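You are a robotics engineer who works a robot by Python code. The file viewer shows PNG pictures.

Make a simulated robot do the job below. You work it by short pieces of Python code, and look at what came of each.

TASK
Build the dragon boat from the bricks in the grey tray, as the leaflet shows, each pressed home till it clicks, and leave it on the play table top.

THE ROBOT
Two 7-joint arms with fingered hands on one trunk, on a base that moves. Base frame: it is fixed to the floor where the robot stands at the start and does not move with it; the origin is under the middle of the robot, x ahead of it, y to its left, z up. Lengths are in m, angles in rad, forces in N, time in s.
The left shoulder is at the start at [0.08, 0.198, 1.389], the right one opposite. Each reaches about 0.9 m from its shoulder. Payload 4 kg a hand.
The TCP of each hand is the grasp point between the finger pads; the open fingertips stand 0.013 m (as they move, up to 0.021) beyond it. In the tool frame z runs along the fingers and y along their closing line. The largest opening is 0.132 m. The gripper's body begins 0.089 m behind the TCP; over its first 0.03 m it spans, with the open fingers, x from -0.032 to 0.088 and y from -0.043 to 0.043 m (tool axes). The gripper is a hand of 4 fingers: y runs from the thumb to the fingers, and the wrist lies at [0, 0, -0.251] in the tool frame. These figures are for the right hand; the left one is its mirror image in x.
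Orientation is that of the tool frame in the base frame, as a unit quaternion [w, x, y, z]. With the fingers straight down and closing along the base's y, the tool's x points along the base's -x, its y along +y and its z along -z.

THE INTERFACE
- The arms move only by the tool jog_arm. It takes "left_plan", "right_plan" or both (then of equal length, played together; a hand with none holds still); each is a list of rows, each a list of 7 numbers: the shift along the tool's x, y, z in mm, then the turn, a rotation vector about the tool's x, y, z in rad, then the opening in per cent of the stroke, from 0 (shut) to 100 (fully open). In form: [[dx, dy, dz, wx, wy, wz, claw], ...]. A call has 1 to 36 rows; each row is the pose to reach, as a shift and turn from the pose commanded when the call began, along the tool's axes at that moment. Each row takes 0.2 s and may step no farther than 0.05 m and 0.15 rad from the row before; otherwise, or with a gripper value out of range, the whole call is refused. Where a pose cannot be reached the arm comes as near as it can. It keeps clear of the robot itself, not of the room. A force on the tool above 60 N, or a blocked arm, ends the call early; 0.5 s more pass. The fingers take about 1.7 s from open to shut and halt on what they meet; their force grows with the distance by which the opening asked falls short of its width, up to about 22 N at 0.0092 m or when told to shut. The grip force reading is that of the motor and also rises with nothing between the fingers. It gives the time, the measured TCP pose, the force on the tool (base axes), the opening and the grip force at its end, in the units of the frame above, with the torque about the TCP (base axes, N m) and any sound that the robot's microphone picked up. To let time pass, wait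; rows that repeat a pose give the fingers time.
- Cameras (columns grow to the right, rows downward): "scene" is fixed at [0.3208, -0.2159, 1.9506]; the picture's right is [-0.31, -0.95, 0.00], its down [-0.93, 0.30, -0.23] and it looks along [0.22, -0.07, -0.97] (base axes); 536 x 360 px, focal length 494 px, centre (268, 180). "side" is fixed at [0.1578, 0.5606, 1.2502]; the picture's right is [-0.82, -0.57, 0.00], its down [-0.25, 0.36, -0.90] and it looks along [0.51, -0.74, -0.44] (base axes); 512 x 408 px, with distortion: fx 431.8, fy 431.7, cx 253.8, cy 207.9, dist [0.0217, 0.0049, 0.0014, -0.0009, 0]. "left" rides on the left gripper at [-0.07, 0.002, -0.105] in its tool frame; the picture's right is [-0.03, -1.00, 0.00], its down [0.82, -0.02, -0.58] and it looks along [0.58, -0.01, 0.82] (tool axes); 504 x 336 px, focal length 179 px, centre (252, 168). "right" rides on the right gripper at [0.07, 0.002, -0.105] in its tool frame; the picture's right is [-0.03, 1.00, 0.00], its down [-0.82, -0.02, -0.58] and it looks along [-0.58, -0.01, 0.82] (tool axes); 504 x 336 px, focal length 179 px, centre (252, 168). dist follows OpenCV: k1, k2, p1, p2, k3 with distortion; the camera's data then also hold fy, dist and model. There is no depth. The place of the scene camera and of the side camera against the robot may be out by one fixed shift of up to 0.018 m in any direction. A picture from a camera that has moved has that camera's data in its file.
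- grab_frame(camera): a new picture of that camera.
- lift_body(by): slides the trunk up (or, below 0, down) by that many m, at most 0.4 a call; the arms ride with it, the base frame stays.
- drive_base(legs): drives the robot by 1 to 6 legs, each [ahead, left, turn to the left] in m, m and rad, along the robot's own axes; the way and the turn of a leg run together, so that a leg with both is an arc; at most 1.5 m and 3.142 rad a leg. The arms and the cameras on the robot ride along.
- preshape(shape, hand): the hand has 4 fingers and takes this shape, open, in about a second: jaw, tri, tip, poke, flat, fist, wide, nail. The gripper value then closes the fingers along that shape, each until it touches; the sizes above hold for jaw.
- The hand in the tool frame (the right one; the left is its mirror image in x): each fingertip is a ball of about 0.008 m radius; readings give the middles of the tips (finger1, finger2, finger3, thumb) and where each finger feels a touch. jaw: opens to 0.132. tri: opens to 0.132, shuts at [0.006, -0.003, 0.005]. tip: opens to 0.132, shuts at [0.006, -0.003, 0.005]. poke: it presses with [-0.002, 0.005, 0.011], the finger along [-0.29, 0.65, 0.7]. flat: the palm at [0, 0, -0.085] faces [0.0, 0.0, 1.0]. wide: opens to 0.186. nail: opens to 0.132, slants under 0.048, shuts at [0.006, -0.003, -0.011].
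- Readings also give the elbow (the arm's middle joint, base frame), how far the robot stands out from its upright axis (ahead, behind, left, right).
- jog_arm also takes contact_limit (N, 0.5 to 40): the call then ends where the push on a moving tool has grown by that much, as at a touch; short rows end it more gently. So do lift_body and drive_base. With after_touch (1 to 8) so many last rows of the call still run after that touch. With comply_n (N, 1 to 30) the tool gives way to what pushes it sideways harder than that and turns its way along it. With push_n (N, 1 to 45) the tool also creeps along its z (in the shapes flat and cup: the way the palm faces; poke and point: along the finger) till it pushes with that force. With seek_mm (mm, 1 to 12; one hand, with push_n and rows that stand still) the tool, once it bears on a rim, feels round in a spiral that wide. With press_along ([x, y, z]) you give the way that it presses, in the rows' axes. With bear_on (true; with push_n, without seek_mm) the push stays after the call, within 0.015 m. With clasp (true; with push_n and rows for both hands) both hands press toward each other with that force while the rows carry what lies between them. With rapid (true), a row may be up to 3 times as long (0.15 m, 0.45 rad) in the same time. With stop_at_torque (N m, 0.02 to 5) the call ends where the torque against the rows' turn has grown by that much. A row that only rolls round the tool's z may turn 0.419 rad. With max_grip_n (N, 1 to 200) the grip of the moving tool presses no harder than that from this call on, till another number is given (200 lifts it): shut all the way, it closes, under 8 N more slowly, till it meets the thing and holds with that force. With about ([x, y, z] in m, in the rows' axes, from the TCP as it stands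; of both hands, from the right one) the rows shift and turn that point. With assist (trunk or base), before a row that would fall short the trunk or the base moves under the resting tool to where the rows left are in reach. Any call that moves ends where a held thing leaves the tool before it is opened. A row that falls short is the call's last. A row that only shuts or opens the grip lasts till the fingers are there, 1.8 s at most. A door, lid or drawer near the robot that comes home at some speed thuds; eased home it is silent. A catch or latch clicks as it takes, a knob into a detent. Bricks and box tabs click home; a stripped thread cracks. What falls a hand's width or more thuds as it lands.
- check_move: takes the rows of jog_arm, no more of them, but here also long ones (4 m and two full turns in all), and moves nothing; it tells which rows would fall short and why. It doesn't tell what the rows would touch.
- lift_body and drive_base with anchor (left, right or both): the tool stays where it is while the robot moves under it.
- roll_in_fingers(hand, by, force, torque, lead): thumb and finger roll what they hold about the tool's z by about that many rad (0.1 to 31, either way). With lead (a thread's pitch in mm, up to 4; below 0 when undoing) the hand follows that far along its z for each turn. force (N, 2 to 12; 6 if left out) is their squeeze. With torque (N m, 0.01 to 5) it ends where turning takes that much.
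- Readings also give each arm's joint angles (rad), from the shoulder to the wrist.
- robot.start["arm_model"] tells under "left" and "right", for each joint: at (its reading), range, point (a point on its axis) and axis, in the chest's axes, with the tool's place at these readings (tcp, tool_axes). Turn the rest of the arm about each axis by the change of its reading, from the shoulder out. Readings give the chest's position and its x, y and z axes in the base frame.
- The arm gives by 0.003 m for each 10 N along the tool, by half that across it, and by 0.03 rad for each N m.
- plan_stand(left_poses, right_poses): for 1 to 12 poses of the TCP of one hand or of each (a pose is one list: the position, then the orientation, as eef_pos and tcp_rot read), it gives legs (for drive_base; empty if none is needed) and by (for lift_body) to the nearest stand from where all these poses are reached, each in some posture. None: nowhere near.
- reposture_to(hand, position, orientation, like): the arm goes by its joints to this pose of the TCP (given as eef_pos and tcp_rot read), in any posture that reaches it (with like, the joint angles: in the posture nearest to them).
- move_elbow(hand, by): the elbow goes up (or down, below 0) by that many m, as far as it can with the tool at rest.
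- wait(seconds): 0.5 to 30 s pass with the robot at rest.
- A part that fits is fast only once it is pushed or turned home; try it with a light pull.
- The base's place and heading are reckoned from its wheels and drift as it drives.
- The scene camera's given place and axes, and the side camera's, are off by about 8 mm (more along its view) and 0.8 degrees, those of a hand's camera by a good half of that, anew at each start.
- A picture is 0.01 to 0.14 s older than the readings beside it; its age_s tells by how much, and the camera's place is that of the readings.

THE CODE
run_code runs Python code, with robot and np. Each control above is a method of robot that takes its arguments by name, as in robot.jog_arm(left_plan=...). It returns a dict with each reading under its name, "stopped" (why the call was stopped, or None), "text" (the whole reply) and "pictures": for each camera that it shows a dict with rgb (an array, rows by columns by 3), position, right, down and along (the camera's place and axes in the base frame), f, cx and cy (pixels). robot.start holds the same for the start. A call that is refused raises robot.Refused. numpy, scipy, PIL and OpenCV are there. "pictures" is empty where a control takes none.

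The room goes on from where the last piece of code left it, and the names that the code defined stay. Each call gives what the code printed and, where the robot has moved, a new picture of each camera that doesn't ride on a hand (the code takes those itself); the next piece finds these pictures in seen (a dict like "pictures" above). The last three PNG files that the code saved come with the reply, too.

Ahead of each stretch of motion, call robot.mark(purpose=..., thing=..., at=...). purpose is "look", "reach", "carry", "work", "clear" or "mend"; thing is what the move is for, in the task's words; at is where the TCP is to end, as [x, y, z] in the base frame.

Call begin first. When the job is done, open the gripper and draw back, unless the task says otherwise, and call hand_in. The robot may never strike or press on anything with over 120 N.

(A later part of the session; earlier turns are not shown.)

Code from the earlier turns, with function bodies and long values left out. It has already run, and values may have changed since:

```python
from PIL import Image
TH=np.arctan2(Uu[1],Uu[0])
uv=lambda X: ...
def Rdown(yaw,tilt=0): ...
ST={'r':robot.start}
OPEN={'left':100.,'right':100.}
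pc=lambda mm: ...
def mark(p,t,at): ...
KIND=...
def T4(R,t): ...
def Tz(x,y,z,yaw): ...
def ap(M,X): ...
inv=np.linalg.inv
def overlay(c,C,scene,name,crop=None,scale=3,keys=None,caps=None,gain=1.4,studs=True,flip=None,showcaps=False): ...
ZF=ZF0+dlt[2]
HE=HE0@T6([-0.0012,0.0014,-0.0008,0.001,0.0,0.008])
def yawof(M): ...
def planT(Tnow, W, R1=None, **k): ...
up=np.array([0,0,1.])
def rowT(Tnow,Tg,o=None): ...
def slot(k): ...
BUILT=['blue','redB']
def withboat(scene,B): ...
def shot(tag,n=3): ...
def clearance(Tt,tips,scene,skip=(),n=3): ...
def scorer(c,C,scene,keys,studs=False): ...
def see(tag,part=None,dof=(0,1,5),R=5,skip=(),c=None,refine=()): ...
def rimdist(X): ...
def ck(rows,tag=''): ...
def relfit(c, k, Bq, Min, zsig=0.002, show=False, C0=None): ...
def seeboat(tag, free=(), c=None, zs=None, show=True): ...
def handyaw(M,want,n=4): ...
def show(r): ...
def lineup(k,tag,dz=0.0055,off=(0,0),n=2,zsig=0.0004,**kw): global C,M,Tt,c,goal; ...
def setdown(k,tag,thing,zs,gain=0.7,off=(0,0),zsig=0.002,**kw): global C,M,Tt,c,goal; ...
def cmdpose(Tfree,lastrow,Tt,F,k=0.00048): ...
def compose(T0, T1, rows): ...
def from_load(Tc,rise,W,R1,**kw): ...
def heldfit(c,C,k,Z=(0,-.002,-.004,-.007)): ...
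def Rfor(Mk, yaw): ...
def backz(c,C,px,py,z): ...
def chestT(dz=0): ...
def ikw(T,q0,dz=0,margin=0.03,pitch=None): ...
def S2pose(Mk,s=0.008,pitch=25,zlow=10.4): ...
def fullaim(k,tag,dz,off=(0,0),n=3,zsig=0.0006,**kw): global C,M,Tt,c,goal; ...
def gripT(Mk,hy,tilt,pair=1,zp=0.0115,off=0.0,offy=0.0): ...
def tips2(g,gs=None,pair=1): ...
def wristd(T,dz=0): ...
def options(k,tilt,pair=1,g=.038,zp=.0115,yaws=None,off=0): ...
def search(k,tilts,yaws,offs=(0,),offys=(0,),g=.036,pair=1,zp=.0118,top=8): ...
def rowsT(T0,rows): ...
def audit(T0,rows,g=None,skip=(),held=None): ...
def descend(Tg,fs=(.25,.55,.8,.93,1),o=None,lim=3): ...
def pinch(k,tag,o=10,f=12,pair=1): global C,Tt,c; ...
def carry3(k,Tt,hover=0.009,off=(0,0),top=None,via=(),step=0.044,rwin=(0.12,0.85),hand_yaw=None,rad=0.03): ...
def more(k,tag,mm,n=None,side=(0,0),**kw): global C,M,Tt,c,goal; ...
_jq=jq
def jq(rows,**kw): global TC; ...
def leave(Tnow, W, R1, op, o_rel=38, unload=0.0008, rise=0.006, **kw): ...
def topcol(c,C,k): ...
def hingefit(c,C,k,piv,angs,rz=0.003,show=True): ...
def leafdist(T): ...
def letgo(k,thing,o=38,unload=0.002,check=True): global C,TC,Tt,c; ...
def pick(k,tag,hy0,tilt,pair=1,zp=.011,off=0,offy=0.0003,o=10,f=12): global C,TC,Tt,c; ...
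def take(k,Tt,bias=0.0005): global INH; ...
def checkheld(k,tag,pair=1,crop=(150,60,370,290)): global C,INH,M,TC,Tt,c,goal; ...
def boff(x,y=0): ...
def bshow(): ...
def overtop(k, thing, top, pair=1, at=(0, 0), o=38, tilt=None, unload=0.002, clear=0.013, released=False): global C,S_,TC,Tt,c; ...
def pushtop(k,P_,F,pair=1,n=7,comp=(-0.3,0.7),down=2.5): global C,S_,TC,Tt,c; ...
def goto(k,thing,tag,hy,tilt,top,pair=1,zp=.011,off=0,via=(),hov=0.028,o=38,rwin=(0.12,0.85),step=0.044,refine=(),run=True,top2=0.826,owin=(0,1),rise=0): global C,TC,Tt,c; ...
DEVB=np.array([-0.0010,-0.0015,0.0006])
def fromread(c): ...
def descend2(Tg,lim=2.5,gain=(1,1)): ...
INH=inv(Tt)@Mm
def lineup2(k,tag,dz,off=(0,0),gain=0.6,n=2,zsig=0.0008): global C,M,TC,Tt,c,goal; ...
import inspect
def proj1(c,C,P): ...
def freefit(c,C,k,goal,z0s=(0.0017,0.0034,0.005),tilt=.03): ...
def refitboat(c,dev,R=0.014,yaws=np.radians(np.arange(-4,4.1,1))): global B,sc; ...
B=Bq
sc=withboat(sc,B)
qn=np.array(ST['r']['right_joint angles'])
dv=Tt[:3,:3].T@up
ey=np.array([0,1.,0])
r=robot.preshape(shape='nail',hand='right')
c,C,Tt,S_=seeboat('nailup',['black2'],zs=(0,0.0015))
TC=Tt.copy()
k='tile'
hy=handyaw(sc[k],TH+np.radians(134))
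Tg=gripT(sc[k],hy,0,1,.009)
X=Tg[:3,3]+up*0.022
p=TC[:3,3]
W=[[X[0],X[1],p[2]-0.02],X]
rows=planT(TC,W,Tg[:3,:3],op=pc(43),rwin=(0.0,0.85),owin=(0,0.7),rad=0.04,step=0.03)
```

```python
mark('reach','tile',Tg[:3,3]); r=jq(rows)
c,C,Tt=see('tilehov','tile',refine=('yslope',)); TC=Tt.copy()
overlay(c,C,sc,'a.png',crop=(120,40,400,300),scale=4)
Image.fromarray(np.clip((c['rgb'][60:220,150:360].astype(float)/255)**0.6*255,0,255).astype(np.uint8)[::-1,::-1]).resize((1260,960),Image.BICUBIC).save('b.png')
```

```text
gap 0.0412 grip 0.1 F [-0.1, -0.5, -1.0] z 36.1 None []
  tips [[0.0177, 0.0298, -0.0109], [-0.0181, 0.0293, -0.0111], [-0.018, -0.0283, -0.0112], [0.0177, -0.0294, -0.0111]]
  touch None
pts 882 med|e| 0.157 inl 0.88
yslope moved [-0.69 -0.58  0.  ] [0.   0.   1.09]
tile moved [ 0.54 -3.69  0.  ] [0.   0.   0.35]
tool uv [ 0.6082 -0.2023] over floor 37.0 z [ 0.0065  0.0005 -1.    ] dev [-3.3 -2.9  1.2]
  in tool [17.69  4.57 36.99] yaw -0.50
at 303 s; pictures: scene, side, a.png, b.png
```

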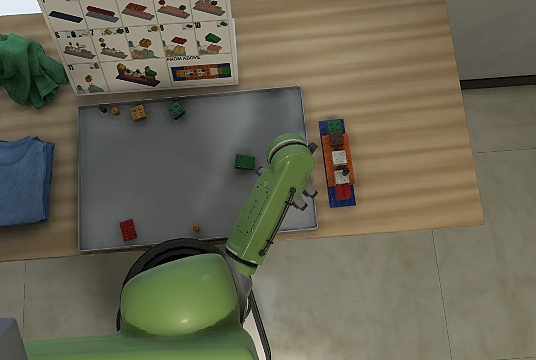

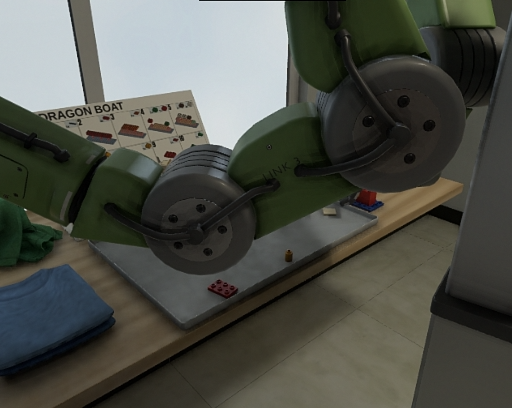

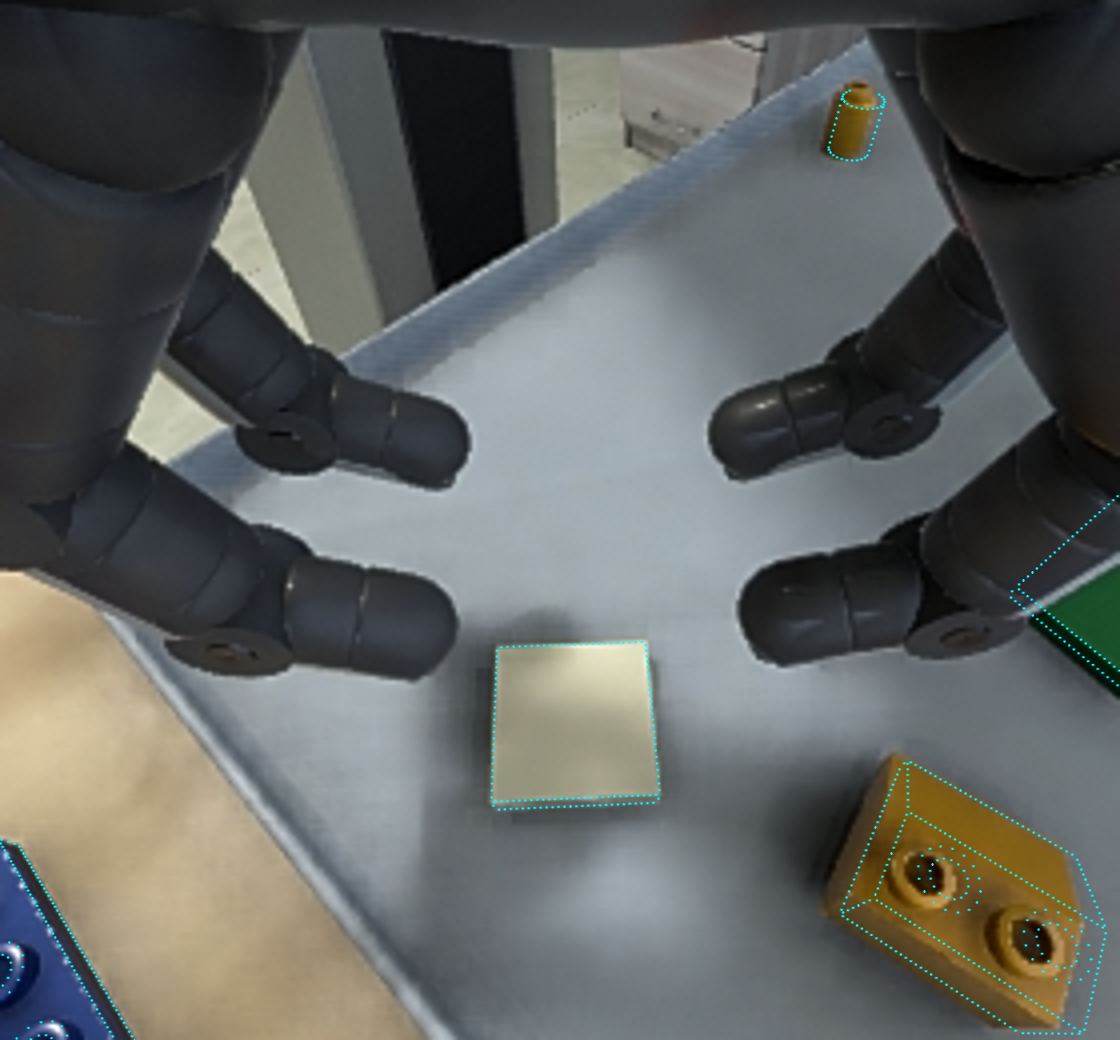

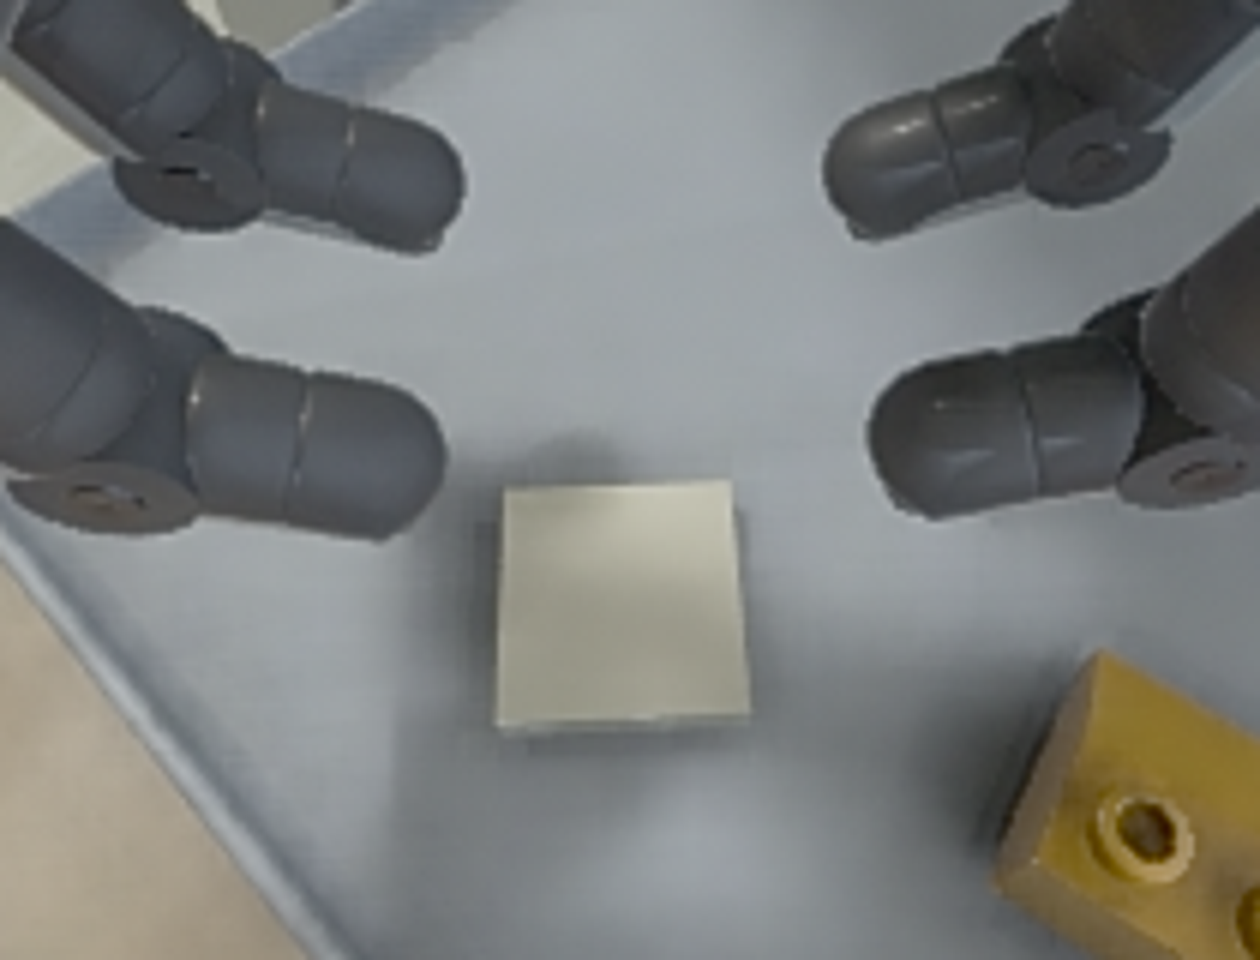

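```python
print(DEVB)
sc['tile']=sc['tile']@Tz(-0.00054,0.00369,0,0)
c,C,Tt=see('x','tile',skip=tuple(BUILT),c=c,R=6); TC=Tt.copy()
overlay(c,C,sc,'a.png',crop=(0,0,504,336),scale=3,studs=True)
```

```text
[-0.001  -0.0015  0.0006]
pts 444 med|e| 0.183 inl 0.88
tile moved [1.97 0.13 0.  ] [0.   0.   0.44]
tool uv [ 0.6115 -0.2007] over floor 35.9 z [ 0.0086  0.0049 -1.    ] dev [ 0.3 -1.9  0.2]
  in tool [18.05  4.57 35.88] yaw -0.50
at 303 s; pictures: a.png
```

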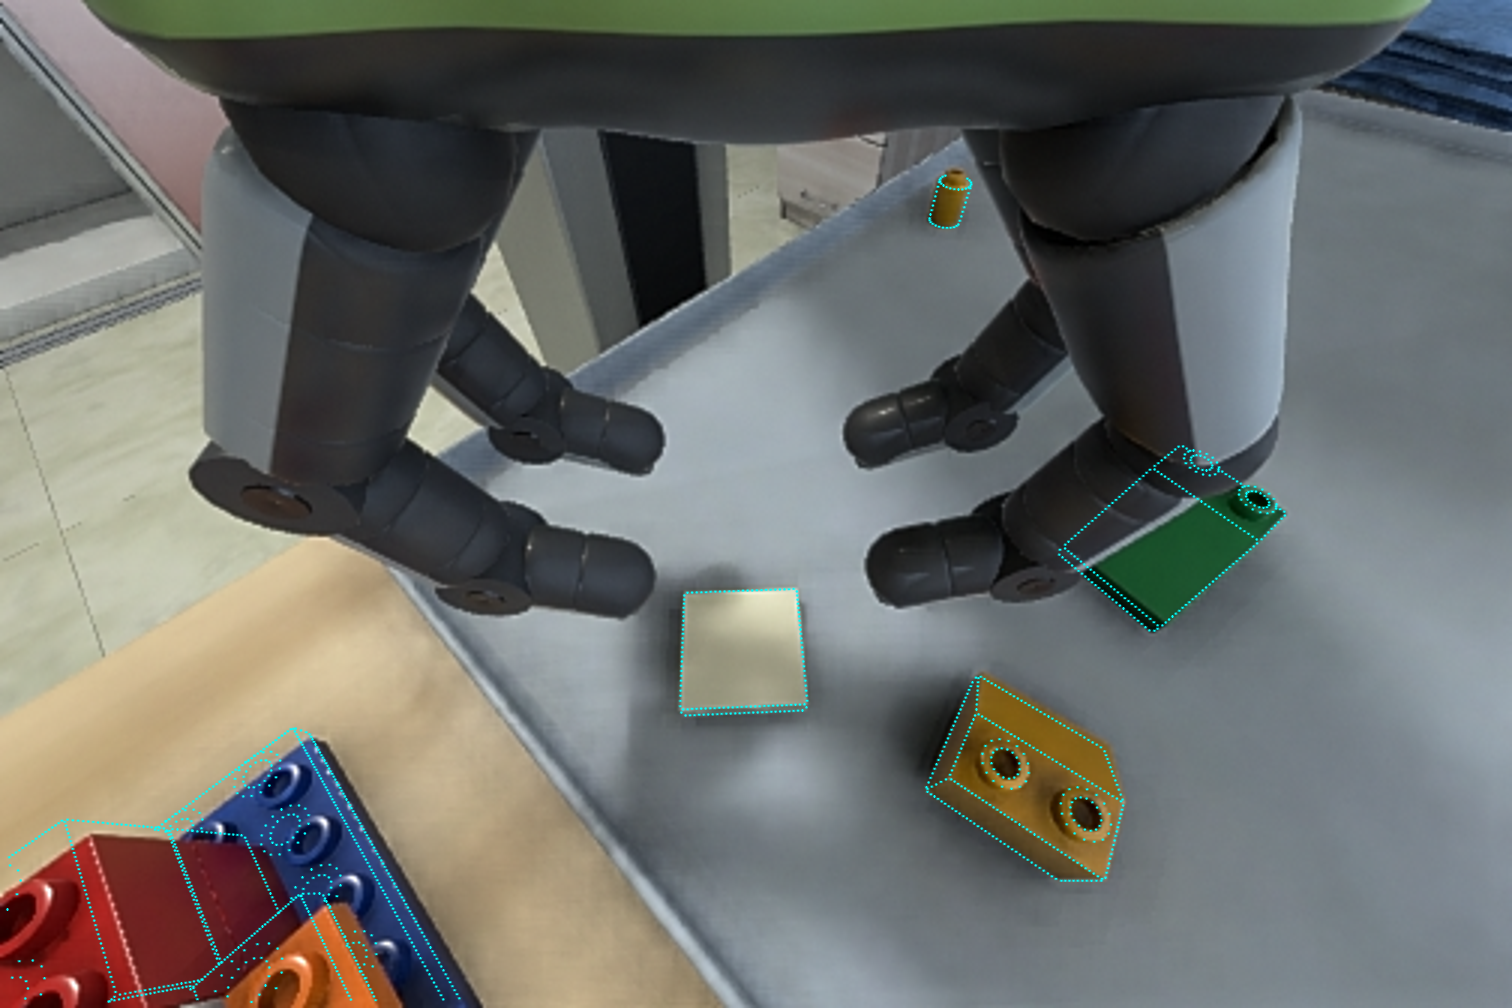

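```python
def ray(c,px,py,scale=3,crop=(0,0,504,336)):
    u_=crop[2]-px/scale-0.5; v_=crop[3]-py/scale-0.5
    return HE[:3,3],HE[:3,:3]@np.array([(u_-c['cx'])/c['f'],(v_-c['cy'])/c['f'],1])
def onx(px,py,x,**kw):
    o,d=ray(c,px,py,**kw); t=(x-o[0])/d[0]; return np.round((o+t*d)*1000,1)
for nm,p_,x in (('tip+y',(620,577),.018),('disc+y',(487,598),.029),('disc+y out',(437,592),.029),('disc+y low',(490,616),.029),('mid+y',(275,500),.030),('nail+y',(622,617),.022),('nail+y b',(622,617),.018),('nail-y',(893,607),.022),('disc-y',(1035,585),.029)):
    print(nm,onx(*p_,x))
def onz(px,py,z):
    o,d=ray(c,px,py); o=ap(Tt,o); d=Tt[:3,:3]@d; t=(z-o[2])/d[2]; return uv(o+t*d)
for p_ in ((505,715),(600,835),(700,962)): print('rim top',onz(*p_,ZF+0.0135))
hy=handyaw(sc['tile'],TH+np.radians(134)); R=Rdown(hy,np.radians(2)); Tg=T4(R,sc['tile'][:3,3]+up*0.0085-R@np.array([.018,0,-.011]))
for q in ([.029,.052,-.018],[.029,.062,-.018],[.029,.058,-.010]): print(uv(ap(Tg,q)),ap(Tg,q)[2]-ZF,rimdist(ap(Tg,np.array([q]))))
```

```text
tip+y [ 18.   27.9 -10. ]
disc+y [ 29.   45.7 -25. ]
disc+y out [ 29.   52.6 -27.8]
disc+y low [ 29.   48.1 -17.7]
mid+y [ 30.   58.2 -55.3]
nail+y [22.  29.3  0.7]
nail+y b [18.  31.6  9.9]
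nail-y [ 22.  -28.8   0. ]
disc-y [ 29.  -47.2 -23.3]
rim top [ 0.5947 -0.2674  0.7781]
rim top [ 0.6296 -0.2674  0.7781]
rim top [ 0.659  -0.2675  0.7781]
[ 0.5922 -0.2612  0.7797] 0.015111841325406106 [0.0042]
[ 0.5851 -0.2682  0.7797] 0.015111841325406106 [0.0016]
[ 0.5878 -0.2652  0.7717] 0.007116714709253347 [0.]
at 303 s; pictures: none, as the robot has not moved
```

```python
def refitB(c,C,dof=(0,1)):
    global B,sc
    s0={j:B@slot(j) for j in BUILT}; f=scorer(c,C,s0,BUILT,studs=True); best=(-1,None)
    for dx in np.arange(-.006,.0061,.001):
        for dy in np.arange(-.006,.0061,.001):
            D=B@Tz(dx,dy,0,0)@inv(B); s=f(inv(D)@C)
            if s>best[0]: best=(s,dx,dy)
    print('boat shift',best); return B@Tz(best[1],best[2],0,0)
B=refitB(c,C); sc=withboat(sc,B); print(uv(B[:3,3]))
Tg=T4(R,sc['tile'][:3,3]+up*0.0115-R@np.array([.018,0,-.011]))
r1=np.array(rowT(Tt,Tg)); print(np.round(r1,3))
mark('reach','tile',Tg[:3,3])
dv=Tt[:3,:3].T@(-up); z=r1[:3]@dv; lat=r1[:3]-z*dv
r=jq([list(lat*g+dv*z*f)+list(r1[3:6]*g)+[r1[6]] for f,g in ((.12,.6),(.4,.95),(.7,1),(.92,1),(1,1))])
c,C,Tt=see('tilelow','tile'); TC=Tt.copy()
overlay(c,C,sc,'a.png',crop=(150,60,360,220),scale=5)
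```

```text
boat shift (np.float64(3.5603219739165683), np.float64(0.004999999999999999), np.float64(0.002))
[ 0.6698 -0.336   0.7612]
[-0.319  4.72  34.736 -0.01  -0.035 -0.009 32.576]
gap 0.042 grip 0.1 F [-0.5, -0.5, -0.4] z 2.8 None []
  tips [[0.0177, 0.0298, -0.0109], [-0.0181, 0.0293, -0.0111], [-0.018, -0.0283, -0.0112], [0.0177, -0.0294, -0.0111]]
  touch None
pts 1151 med|e| 0.269 inl 0.76
tile moved [-0.01 -0.22  0.  ] [0. 0. 0.]
tool uv [ 0.6078 -0.2037] over floor 2.0 z [-0.0228  0.0283 -0.9993] dev [ 0.8 -1.2 -0.3]
  in tool [18.6  -0.16  1.36] yaw 0.18
at 304 s; pictures: scene, side, a.png
```

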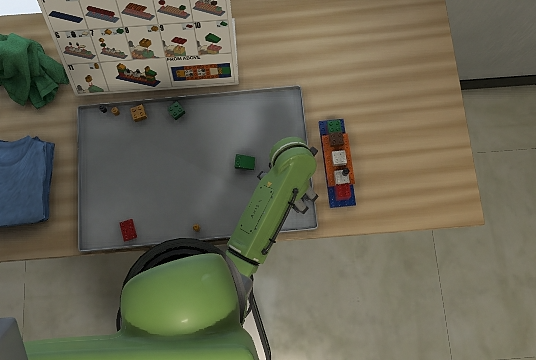

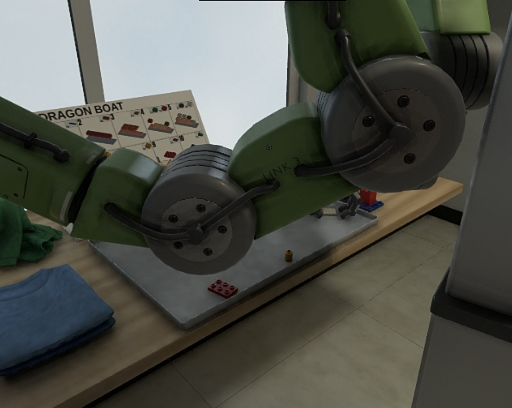

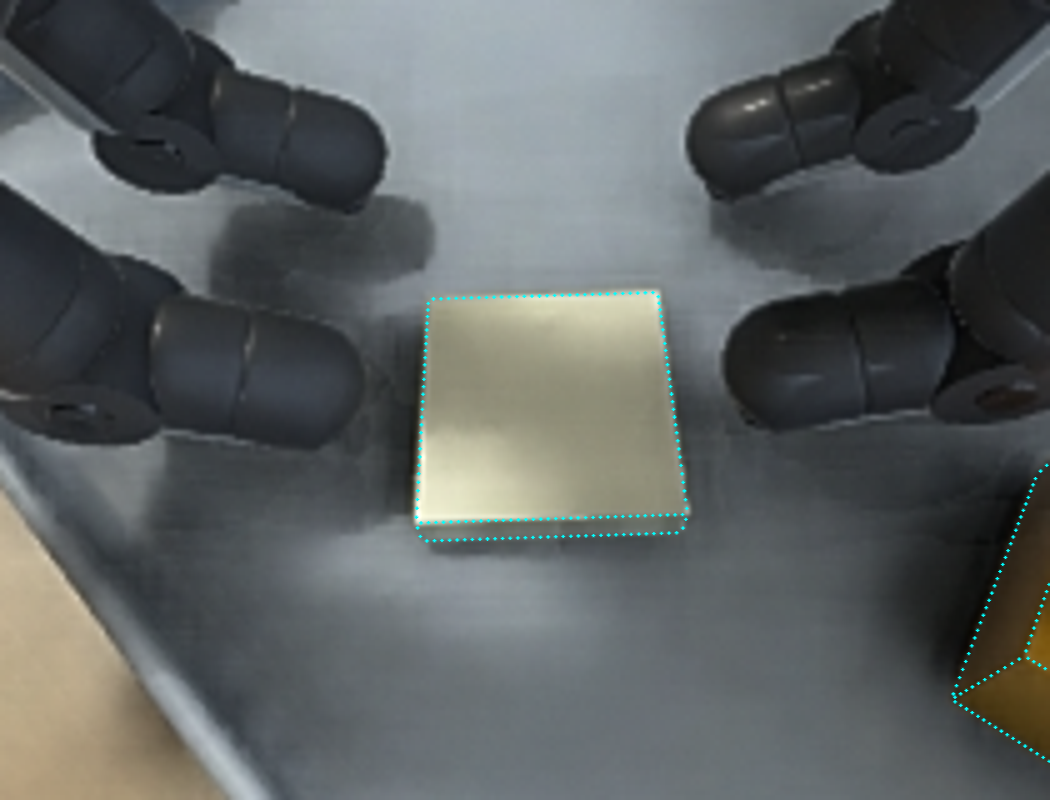

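```python
mark('reach','tile',Tt[:3,3]-up*0.004)
o=OPEN['right']
r=jq([[0.3,0,z,0,0,0,o] for z in (2,3.5,4,4,4,4)],push_n=3)
r=jq([[0,0,0,0,0,0,0]]*2,push_n=3,max_grip_n=5)
c,C,Tt=see('tilegrip','tile',dof=range(6)); TC=Tt.copy()
overlay(c,C,sc,'a.png',crop=(150,60,360,220),scale=5)
```

```text
gap 0.0426 grip 0.0 F [-0.2, 1.0, 4.0] z -2.7 None []
  tips [[0.0177, 0.0298, -0.0109], [-0.0181, 0.0293, -0.0111], [-0.018, -0.0293, -0.0107], [0.0177, -0.0294, -0.0111]]
  touch [[0.0231, 0.0244, -0.0026], None, None, [0.0207, -0.026, -0.003]]
gap 0.0278 grip 0.0 F [-0.4, 1.4, 4.7] z -2.8 None []
  tips [[0.0184, 0.021, -0.0098], [-0.0186, 0.0194, -0.0108], [-0.0185, -0.0191, -0.011], [0.0179, -0.0232, -0.0106]]
  touch [[0.0209, 0.016, -0.0052], None, None, [0.0182, -0.0189, -0.0052]]
pts 1067 med|e| 0.251 inl 0.76
tile moved [0.43 0.97 1.03] [ 0.1  -0.06  0.09]
tool uv [ 0.6083 -0.2037] over floor -2.7 z [-0.0232  0.0272 -0.9994] dev [ 0.5 -1.   0.4]
  in tool [18.43 -0.69 -4.42] yaw 0.17
at 307 s; pictures: scene, side, a.png
```

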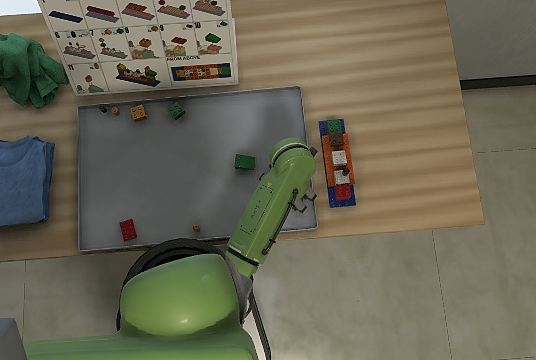

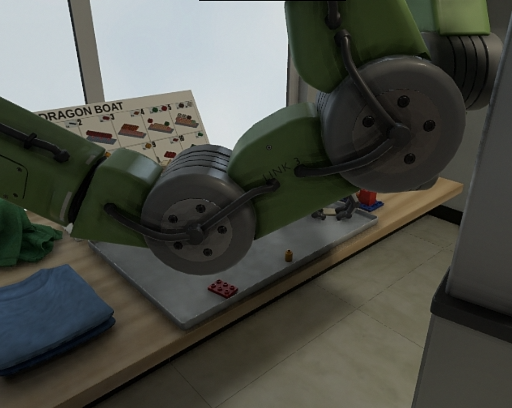

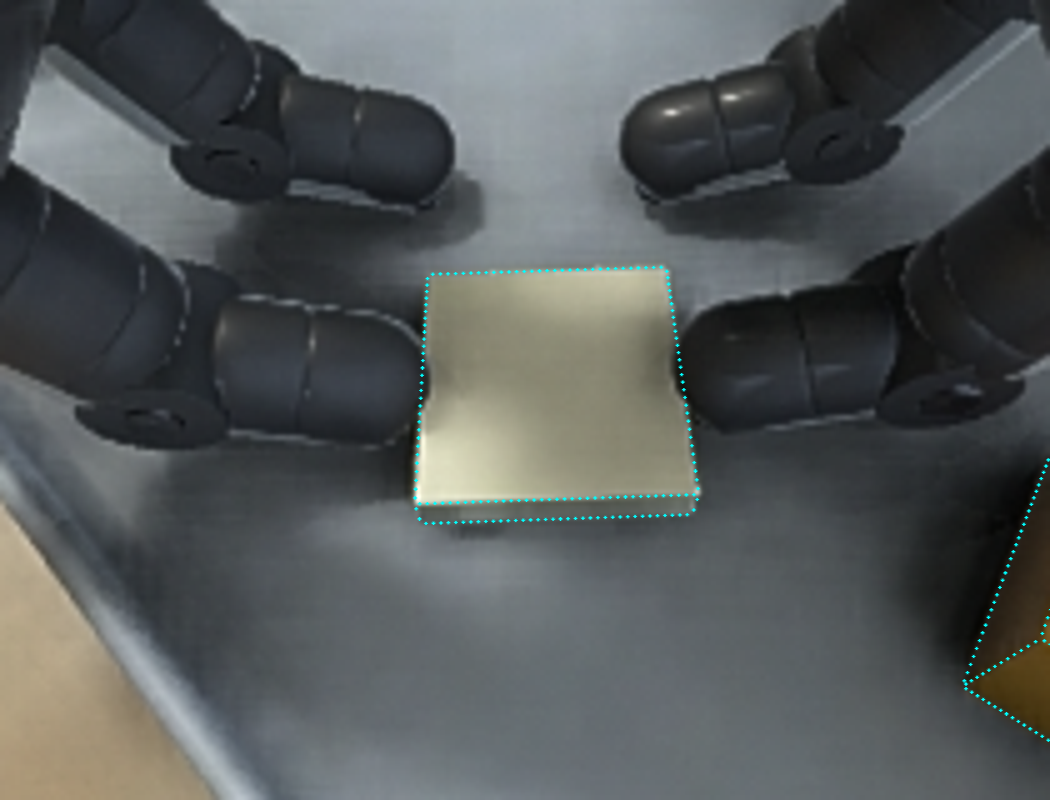

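```python
g=robot.grab_frame(camera='right'); print([x for x in g['text'].split('\n') if x.startswith('right') or x.startswith('clock')])
print(r['text'][:400])
```

```text
[]
clock: 306.5
left_eef_pos: [0.6425, 0.4573, 0.9422]
left_tcp_rot: [0.002, -0.43, 0.903, 0.0]
left_force: [-0.6, 0.9, -0.9]
left_mean force: [-0.12, 0.05, -0.13]
left_moment: [-0.05, -0.03, 0.0]
left_finger_gap: 0.1317
left_finger_force: 0.1
left_shape: jaw
left_fingertips: [[-0.0179, 0.0735, 0.0052], [0.0179, 0.0732, 0.0042], [0.0179, -0.0738, 0.0055], [-0.0181, -0.0745, 0.0055]]
left_joint angles
at 307 s; pictures: none, as the robot has not moved
```

```python
print([x for x in r['text'].split('\n') if not x.startswith('left')])
r=robot.wait(seconds=0.5); ST['r']=r; show(r)
```

```text
['clock: 306.5', 'right_eef_pos: [0.5495, -0.3281, 0.7618]', 'right_tcp_rot: [-0.005, 0.876, -0.481, -0.014]', 'right_force: [-0.4, 1.4, 4.7]', 'right_mean force: [0.04, 0.12, 3.43]', 'right_moment: [-0.07, -0.06, 0.01]', 'right_finger_gap: 0.0278', 'right_finger_force: 0.0', 'right_shape: nail', 'right_fingertips: [[0.0184, 0.021, -0.0098], [-0.0186, 0.0194, -0.0108], [-0.0185, -0.0191, -0.011], [0.0179, -0.0232, -0.0106]]', 'right_touch: [[0.0209, 0.016, -0.0052], -, -, [0.0182, -0.0189, -0.0052]]', 'right_joint angles: [0.796, -0.565, 0.836, 1.419, 2.41, 2.128, -2.101]', 'right_elbow: [0.3433, -0.1117, 1.0116]', "right joints allow a turn about the tool's z of: [5.236, -0.873]", 'trunk travel left (down, up): [-0.716, 0.124]', 'robot x, y, heading: [0.2709, 0.0767, -0.006]', 'stands out: [0.452, 0.275, 0.464, 0.493]', 'chest position: [0.271, 0.0782, 1.3075]', 'chest axes: [[1.0, -0.0071, -0.0008], [0.0071, 1.0, -0.0004], [0.0008, 0.0004, 1.0]]', 'stops so far: 1']
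gap 0.0207 grip 0.0 F [0.1, 0.4, 2.9] z -3.0 None []
  tips [[0.0182, 0.0222, -0.0106], [-0.018, 0.0108, -0.0104], [-0.0184, -0.0103, -0.011], [0.0176, -0.0235, -0.0104]]
  touch [[0.022, 0.0159, -0.0052], None, None, [0.0221, -0.0187, -0.0034]]
at 307 s; pictures: scene, side
```

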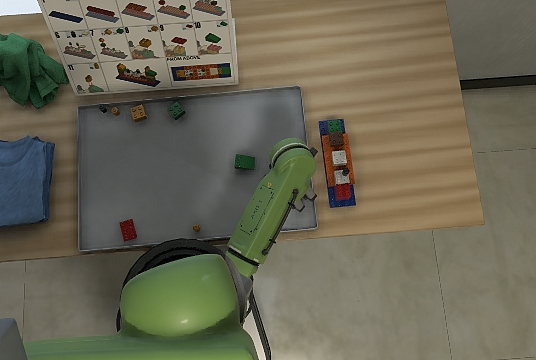

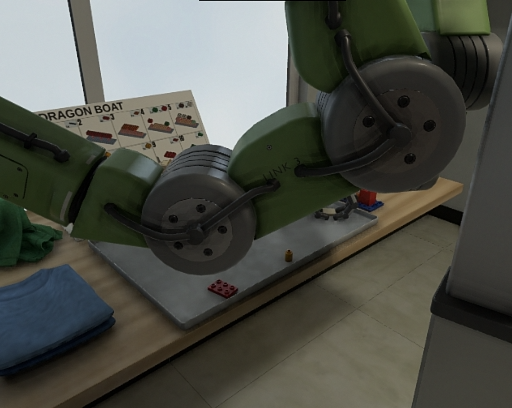

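```python
r=robot.wait(seconds=0.7); ST['r']=r; show(r)
c,C,Tt=see('tilegrip2','tile',dof=range(6)); TC=Tt.copy()
overlay(c,C,sc,'a.png',crop=(150,60,360,220),scale=5)
```

```text
gap 0.0145 grip 5.0 F [0.2, -0.1, 2.1] z -2.9 None []
  tips [[0.0182, 0.0222, -0.0106], [-0.0182, 0.0059, -0.0126], [-0.0185, -0.0072, -0.0122], [0.0181, -0.0201, -0.0105]]
  touch [[0.0191, 0.016, -0.0097], None, None, [0.0191, -0.0153, -0.009]]
pts 867 med|e| 0.150 inl 0.82
tile moved [0.74 0.43 0.21] [-0.09 -0.18 -0.25]
tool uv [ 0.6102 -0.2031] over floor -2.3 z [-0.0214  0.0187 -0.9996] dev [ 2.4 -0.9  1. ]
  in tool [18.29  0.54 -4.04] yaw 0.05
at 308 s; pictures: scene, side, a.png
```

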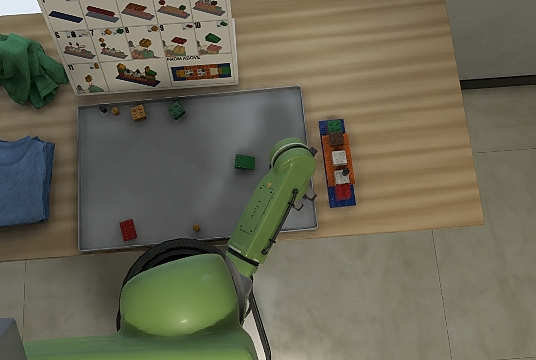

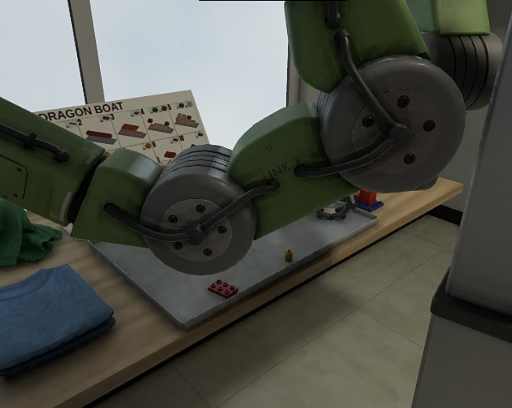

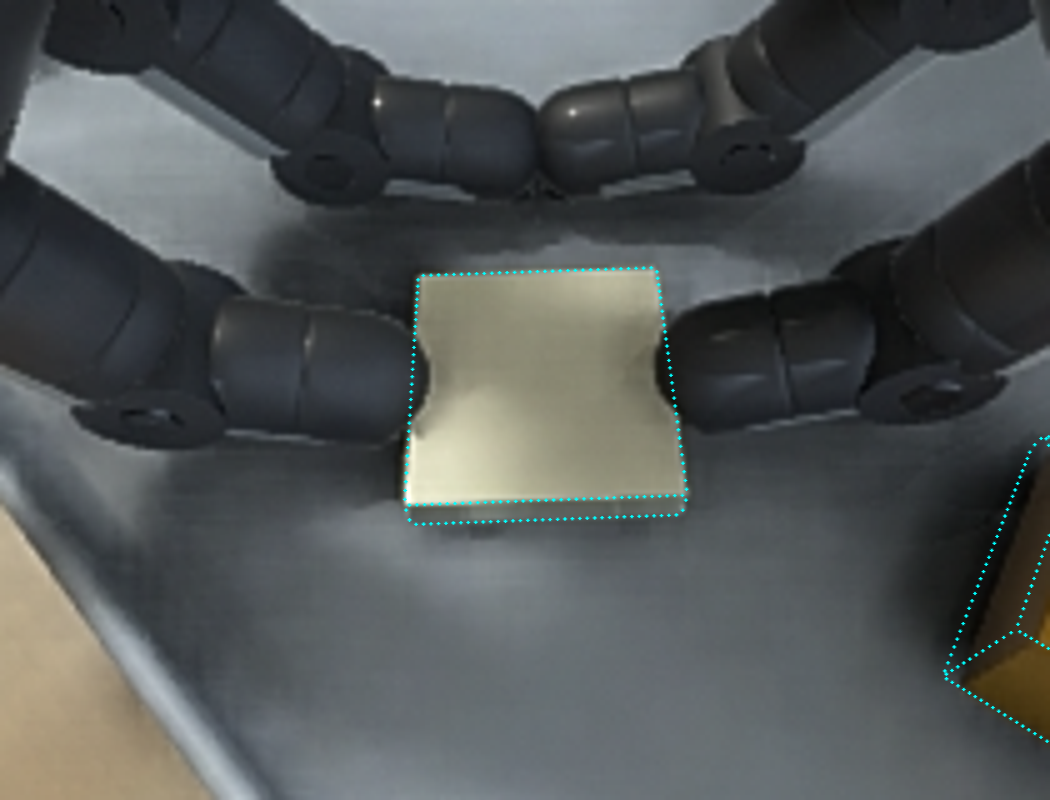

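```python
k='tile'; take(k,Tt)
T1=Tz(0,0,0.016,0)@Tt
rows0=[rowT(Tt,Tz(0,0,z,0)@Tt,0) for z in (0.003,0.009,0.016)]
rows1,Xg=carry3(k,T1,hover=0.010,hand_yaw=yawof(B)+np.pi/2,step=0.03,top=B[2,3]+0.0512+0.028)
rows=rows0+compose(Tt,T1,rows1)
Ts=rowsT(Tt,rows); print(len(rows),min(wristd(T) for T in Ts)); ck(rows)
print(np.round([ap(inv(B),T@INH[:,3])[:3]*1000 if False else (inv(B)@T@INH)[:3,3]*1000 for T in Ts],1))
```

```text
INH [17.98  0.53 -3.53]
top 0.840 hand yaw 89.7
under ['-', '-', '-', '-', '-', 22, 24, 14, 6]
12 0.39198665052186527
 every row is in reach
[[-48.  119.4   7.2]
 [-48.  119.4  13.2]
 [-48.  119.4  20.2]
 [-48.  119.4  28.5]
 [-47.2 116.8  50.3]
 [-34.3  99.7  67.4]
 [-16.5  77.4  70.9]
 [  1.3  55.5  74.1]
 [ 18.9  33.8  77.2]
 [ 36.3  12.9  79.5]
 [ 47.9   0.1  69.5]
 [ 48.   -0.   61.2]]
at 308 s; pictures: scene, side
```

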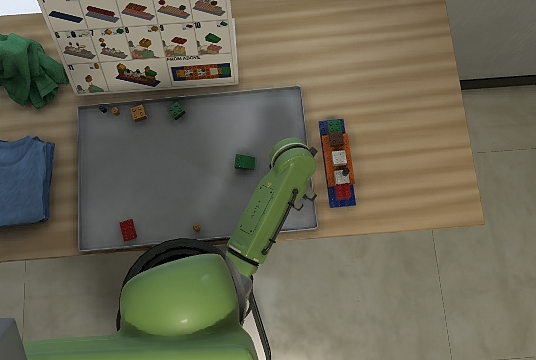

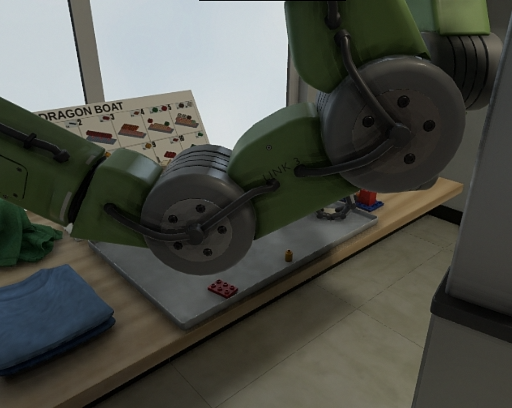

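```python
mark('carry','tile',Xg); r=jq(rows)
c=shot('tileover'); C,Tt,M,goal=relfit(c,k,B,INH,zsig=0.0015); TC=Tt.copy(); bshow()
overlay(c,C,{**sc,k:M},'a.png',crop=(130,40,390,260),scale=4)
```

```text
gap 0.0122 grip 4.6 F [0.0, 0.1, 1.9] z 51.8 None []
  tips [[0.0171, 0.0218, -0.0115], [-0.018, 0.0057, -0.0109], [-0.0181, -0.0062, -0.011], [0.0178, -0.02, -0.0109]]
  touch [[0.018, 0.0161, -0.004], None, None, [0.0192, -0.0143, -0.0034]]
tileover tool in boat [46.98 16.55 56.1 ] dev [ 2.2 -0.4  0.6] {'blue': (591, 0.28), 'redC': (33, 0.16), 'redA': (57, 0.24), 'orangeR': (303, 0.23), 'orangeL': (254, 0.2), 'red22': (225, 0.15), 'green2': (145, 0.2), 'white1': (204, 0.2), 'white2': (171, 0.17), 'brown': (83, 0.21), 'black2': (90, 0.24), 'tile': (131, 0.14)}
   slip [ 0.52 -0.16 -2.47] [ 0.02 -0.47  0.24]
   vs goal [ 2.03 -1.75  5.36] [-0.21 -0.13 -0.02]
   in boat axes: off [-1.75 -2.03  5.36] turn [-0.13  0.21 -0.02]
at 311 s; pictures: scene, side, a.png
```

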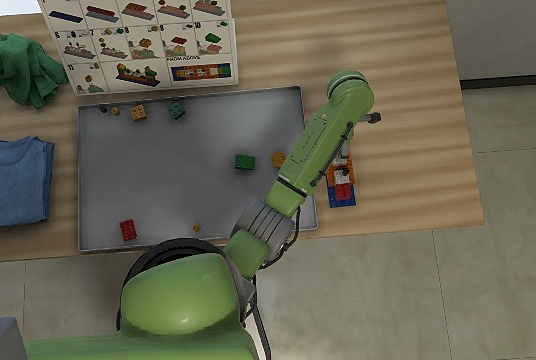

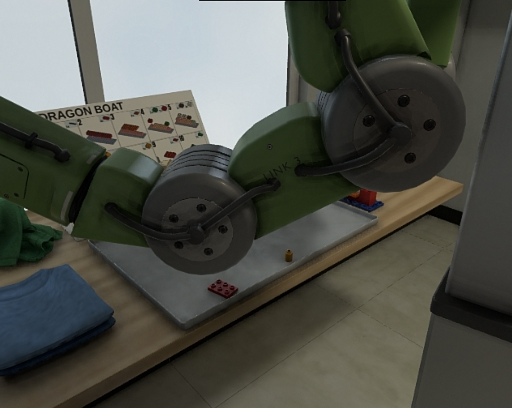

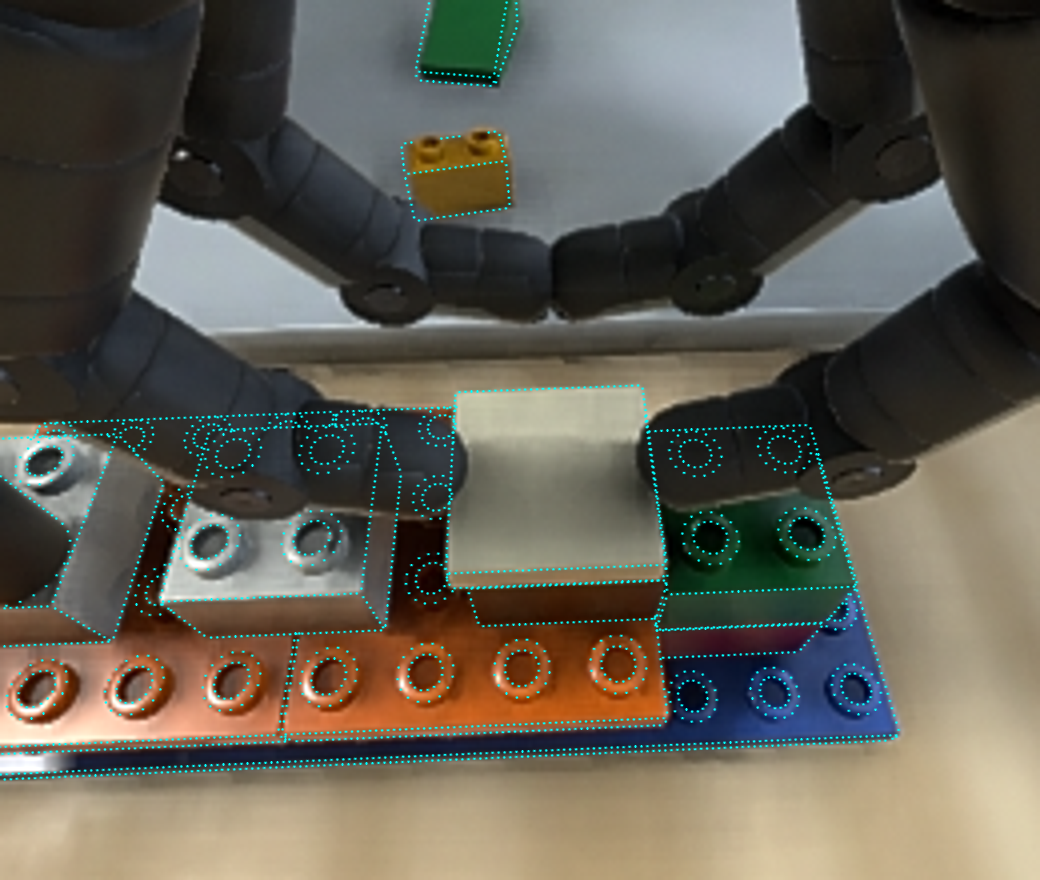

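```python
INH=inv(Tt)@M
d_,w_=lineup2(k,'tileline',0.0045,gain=0.75,zsig=0.001)
overlay(c,C,{**sc,k:M},'a.png',crop=(170,90,330,200),scale=6)
```

```text
move in boat [1.31 1.53 0.  ] 0.86
gap 0.0125 grip 5.2 F [0.0, 0.1, 0.7] z 51.1 None []
  tips [[0.0171, 0.0218, -0.0115], [-0.018, 0.0057, -0.0109], [-0.0181, -0.0062, -0.011], [0.0178, -0.02, -0.0109]]
  touch [[0.0189, 0.0158, -0.0038], None, None, [0.0185, -0.0152, -0.0039]]
tileline tool in boat [48.8  18.13 55.44] dev [ 1.7 -1.8  1. ] {'blue': (597, 0.3), 'redC': (32, 0.1), 'redA': (57, 0.21), 'orangeR': (306, 0.24), 'orangeL': (267, 0.22), 'red22': (216, 0.15), 'green2': (143, 0.18), 'white1': (220, 0.21), 'white2': (184, 0.19), 'brown': (73, 0.16), 'black2': (90, 0.25), 'tile': (131, 0.13)}
   slip [ 0.11 -0.09  0.01] [-0.01 -0.21 -0.16]
   vs goal [0.57 0.02 4.71] [-0.23 -0.36 -0.05]
   in boat axes: off [ 0.02 -0.57  4.71] turn [-0.36  0.23 -0.05]
at 312 s; pictures: scene, side, a.png
```

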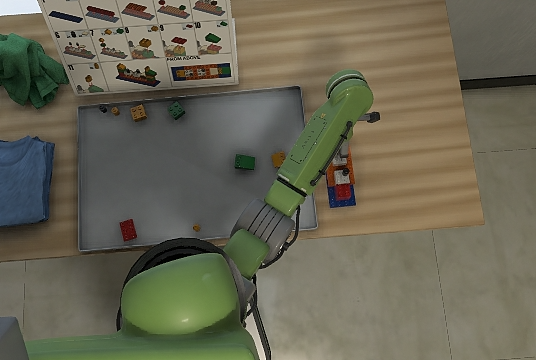

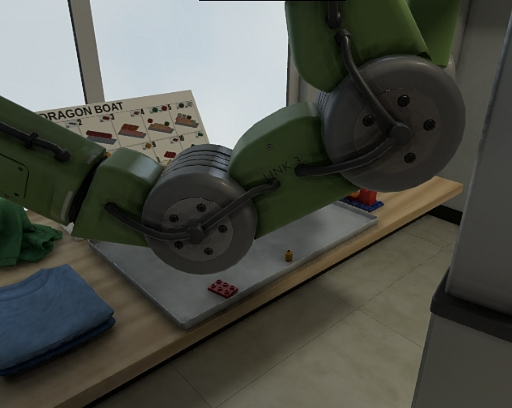

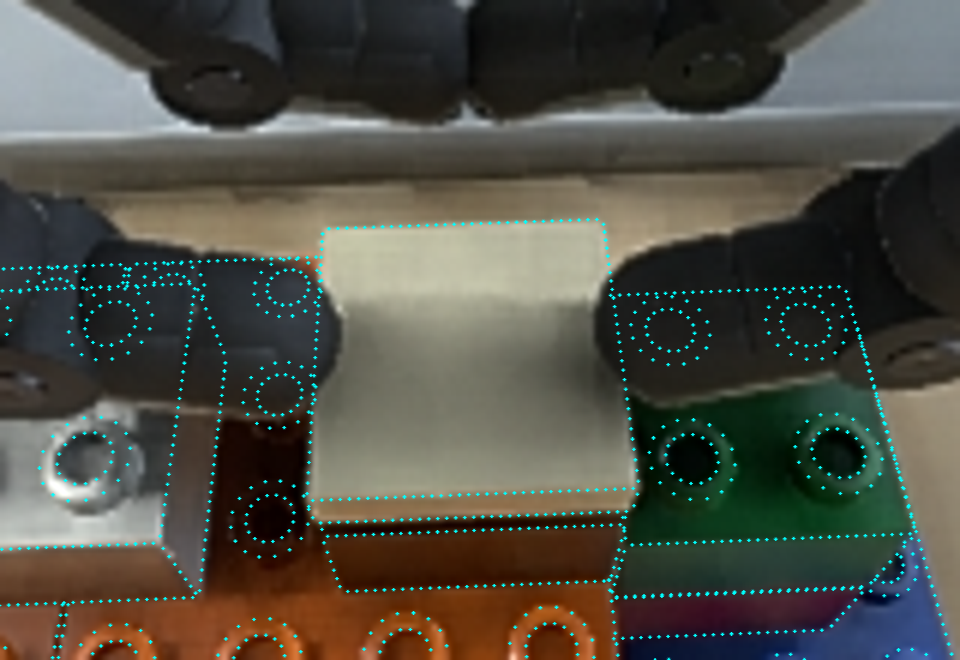

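```python
r=setdown(k,'tiledown','tile',(3.8,3.0,1.8,0.5),gain=0.6,zsig=0.0015); bshow()
overlay(c,C,{**sc,k:M},'a.png',crop=(170,90,330,200),scale=6)
```

```text
gap 0.0123 grip 4.9 F [0.0, -1.5, 7.3] z 50.6 None []
  tips [[0.0179, 0.0221, -0.0113], [-0.018, 0.0057, -0.0109], [-0.0181, -0.0062, -0.011], [0.0181, -0.0191, -0.0114]]
  touch [[0.0174, 0.017, -0.0033], None, None, [0.0186, -0.0146, -0.0041]]
tiledown tool in boat [49.22 18.19 54.44] dev [ 2.4 -0.7  0.4] {'blue': (590, 0.29), 'redC': (30, 0.15), 'redA': (57, 0.23), 'orangeR': (304, 0.21), 'orangeL': (260, 0.2), 'red22': (218, 0.15), 'green2': (139, 0.16), 'white1': (213, 0.2), 'white2': (176, 0.2), 'brown': (75, 0.21), 'black2': (92, 0.31), 'tile': (132, 0.13)}
   slip [ 0.17 -0.64  0.58] [ 0.13 -0.2   0.32]
   vs goal [ 0.56 -0.11  4.34] [ 0.05 -0.51  0.41]
   in boat axes: off [-0.11 -0.56  4.34] turn [-0.51 -0.05  0.41]
at 313 s; pictures: scene, side, a.png
```

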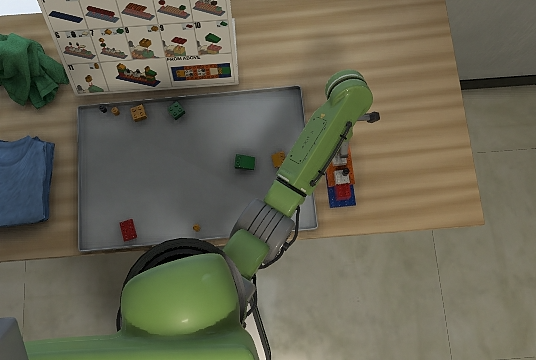

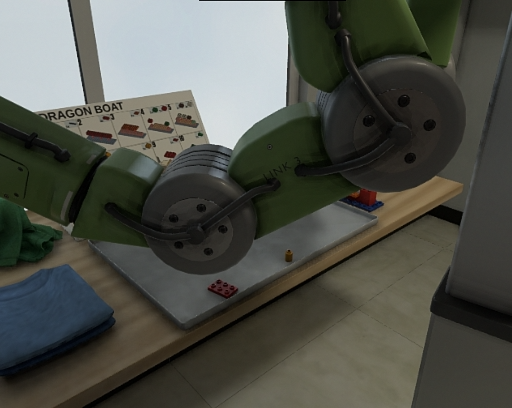

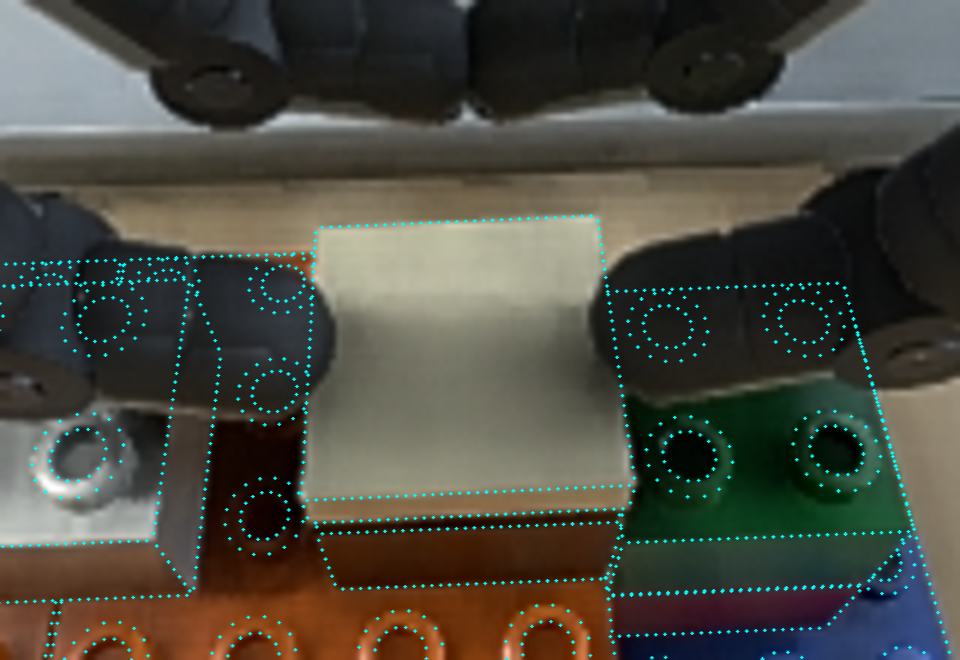

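```python
r=more(k,'tilemore',5.0); bshow()
overlay(c,C,{**sc,k:M},'a.png',crop=(170,90,330,200),scale=6)
```

```text
gap 0.0131 grip 4.9 F [0.8, 0.6, 9.4] z 46.8 None []
  tips [[0.0179, 0.0221, -0.0113], [-0.018, 0.0057, -0.0109], [-0.0181, -0.0062, -0.011], [0.0182, -0.0183, -0.012]]
  touch [[0.0183, 0.0173, -0.0058], None, None, [0.0187, -0.0141, -0.0079]]
tilemore tool in boat [49.32 18.07 50.77] dev [ 2.2 -0.7  0.8] {'blue': (597, 0.28), 'redC': (32, 0.13), 'redA': (58, 0.25), 'orangeR': (311, 0.23), 'orangeL': (274, 0.2), 'red22': (222, 0.19), 'green2': (140, 0.19), 'white1': (206, 0.22), 'white2': (170, 0.22), 'brown': (75, 0.27), 'black2': (94, 0.33), 'tile': (132, 0.15)}
   slip [ 0.06 -1.06  2.04] [0.22 0.16 1.5 ]
   vs goal [ 0.56 -0.41  2.22] [ 0.14 -0.43  1.64]
   in boat axes: off [-0.41 -0.56  2.22] turn [-0.43 -0.14  1.64]
at 314 s; pictures: scene, side, a.png
```

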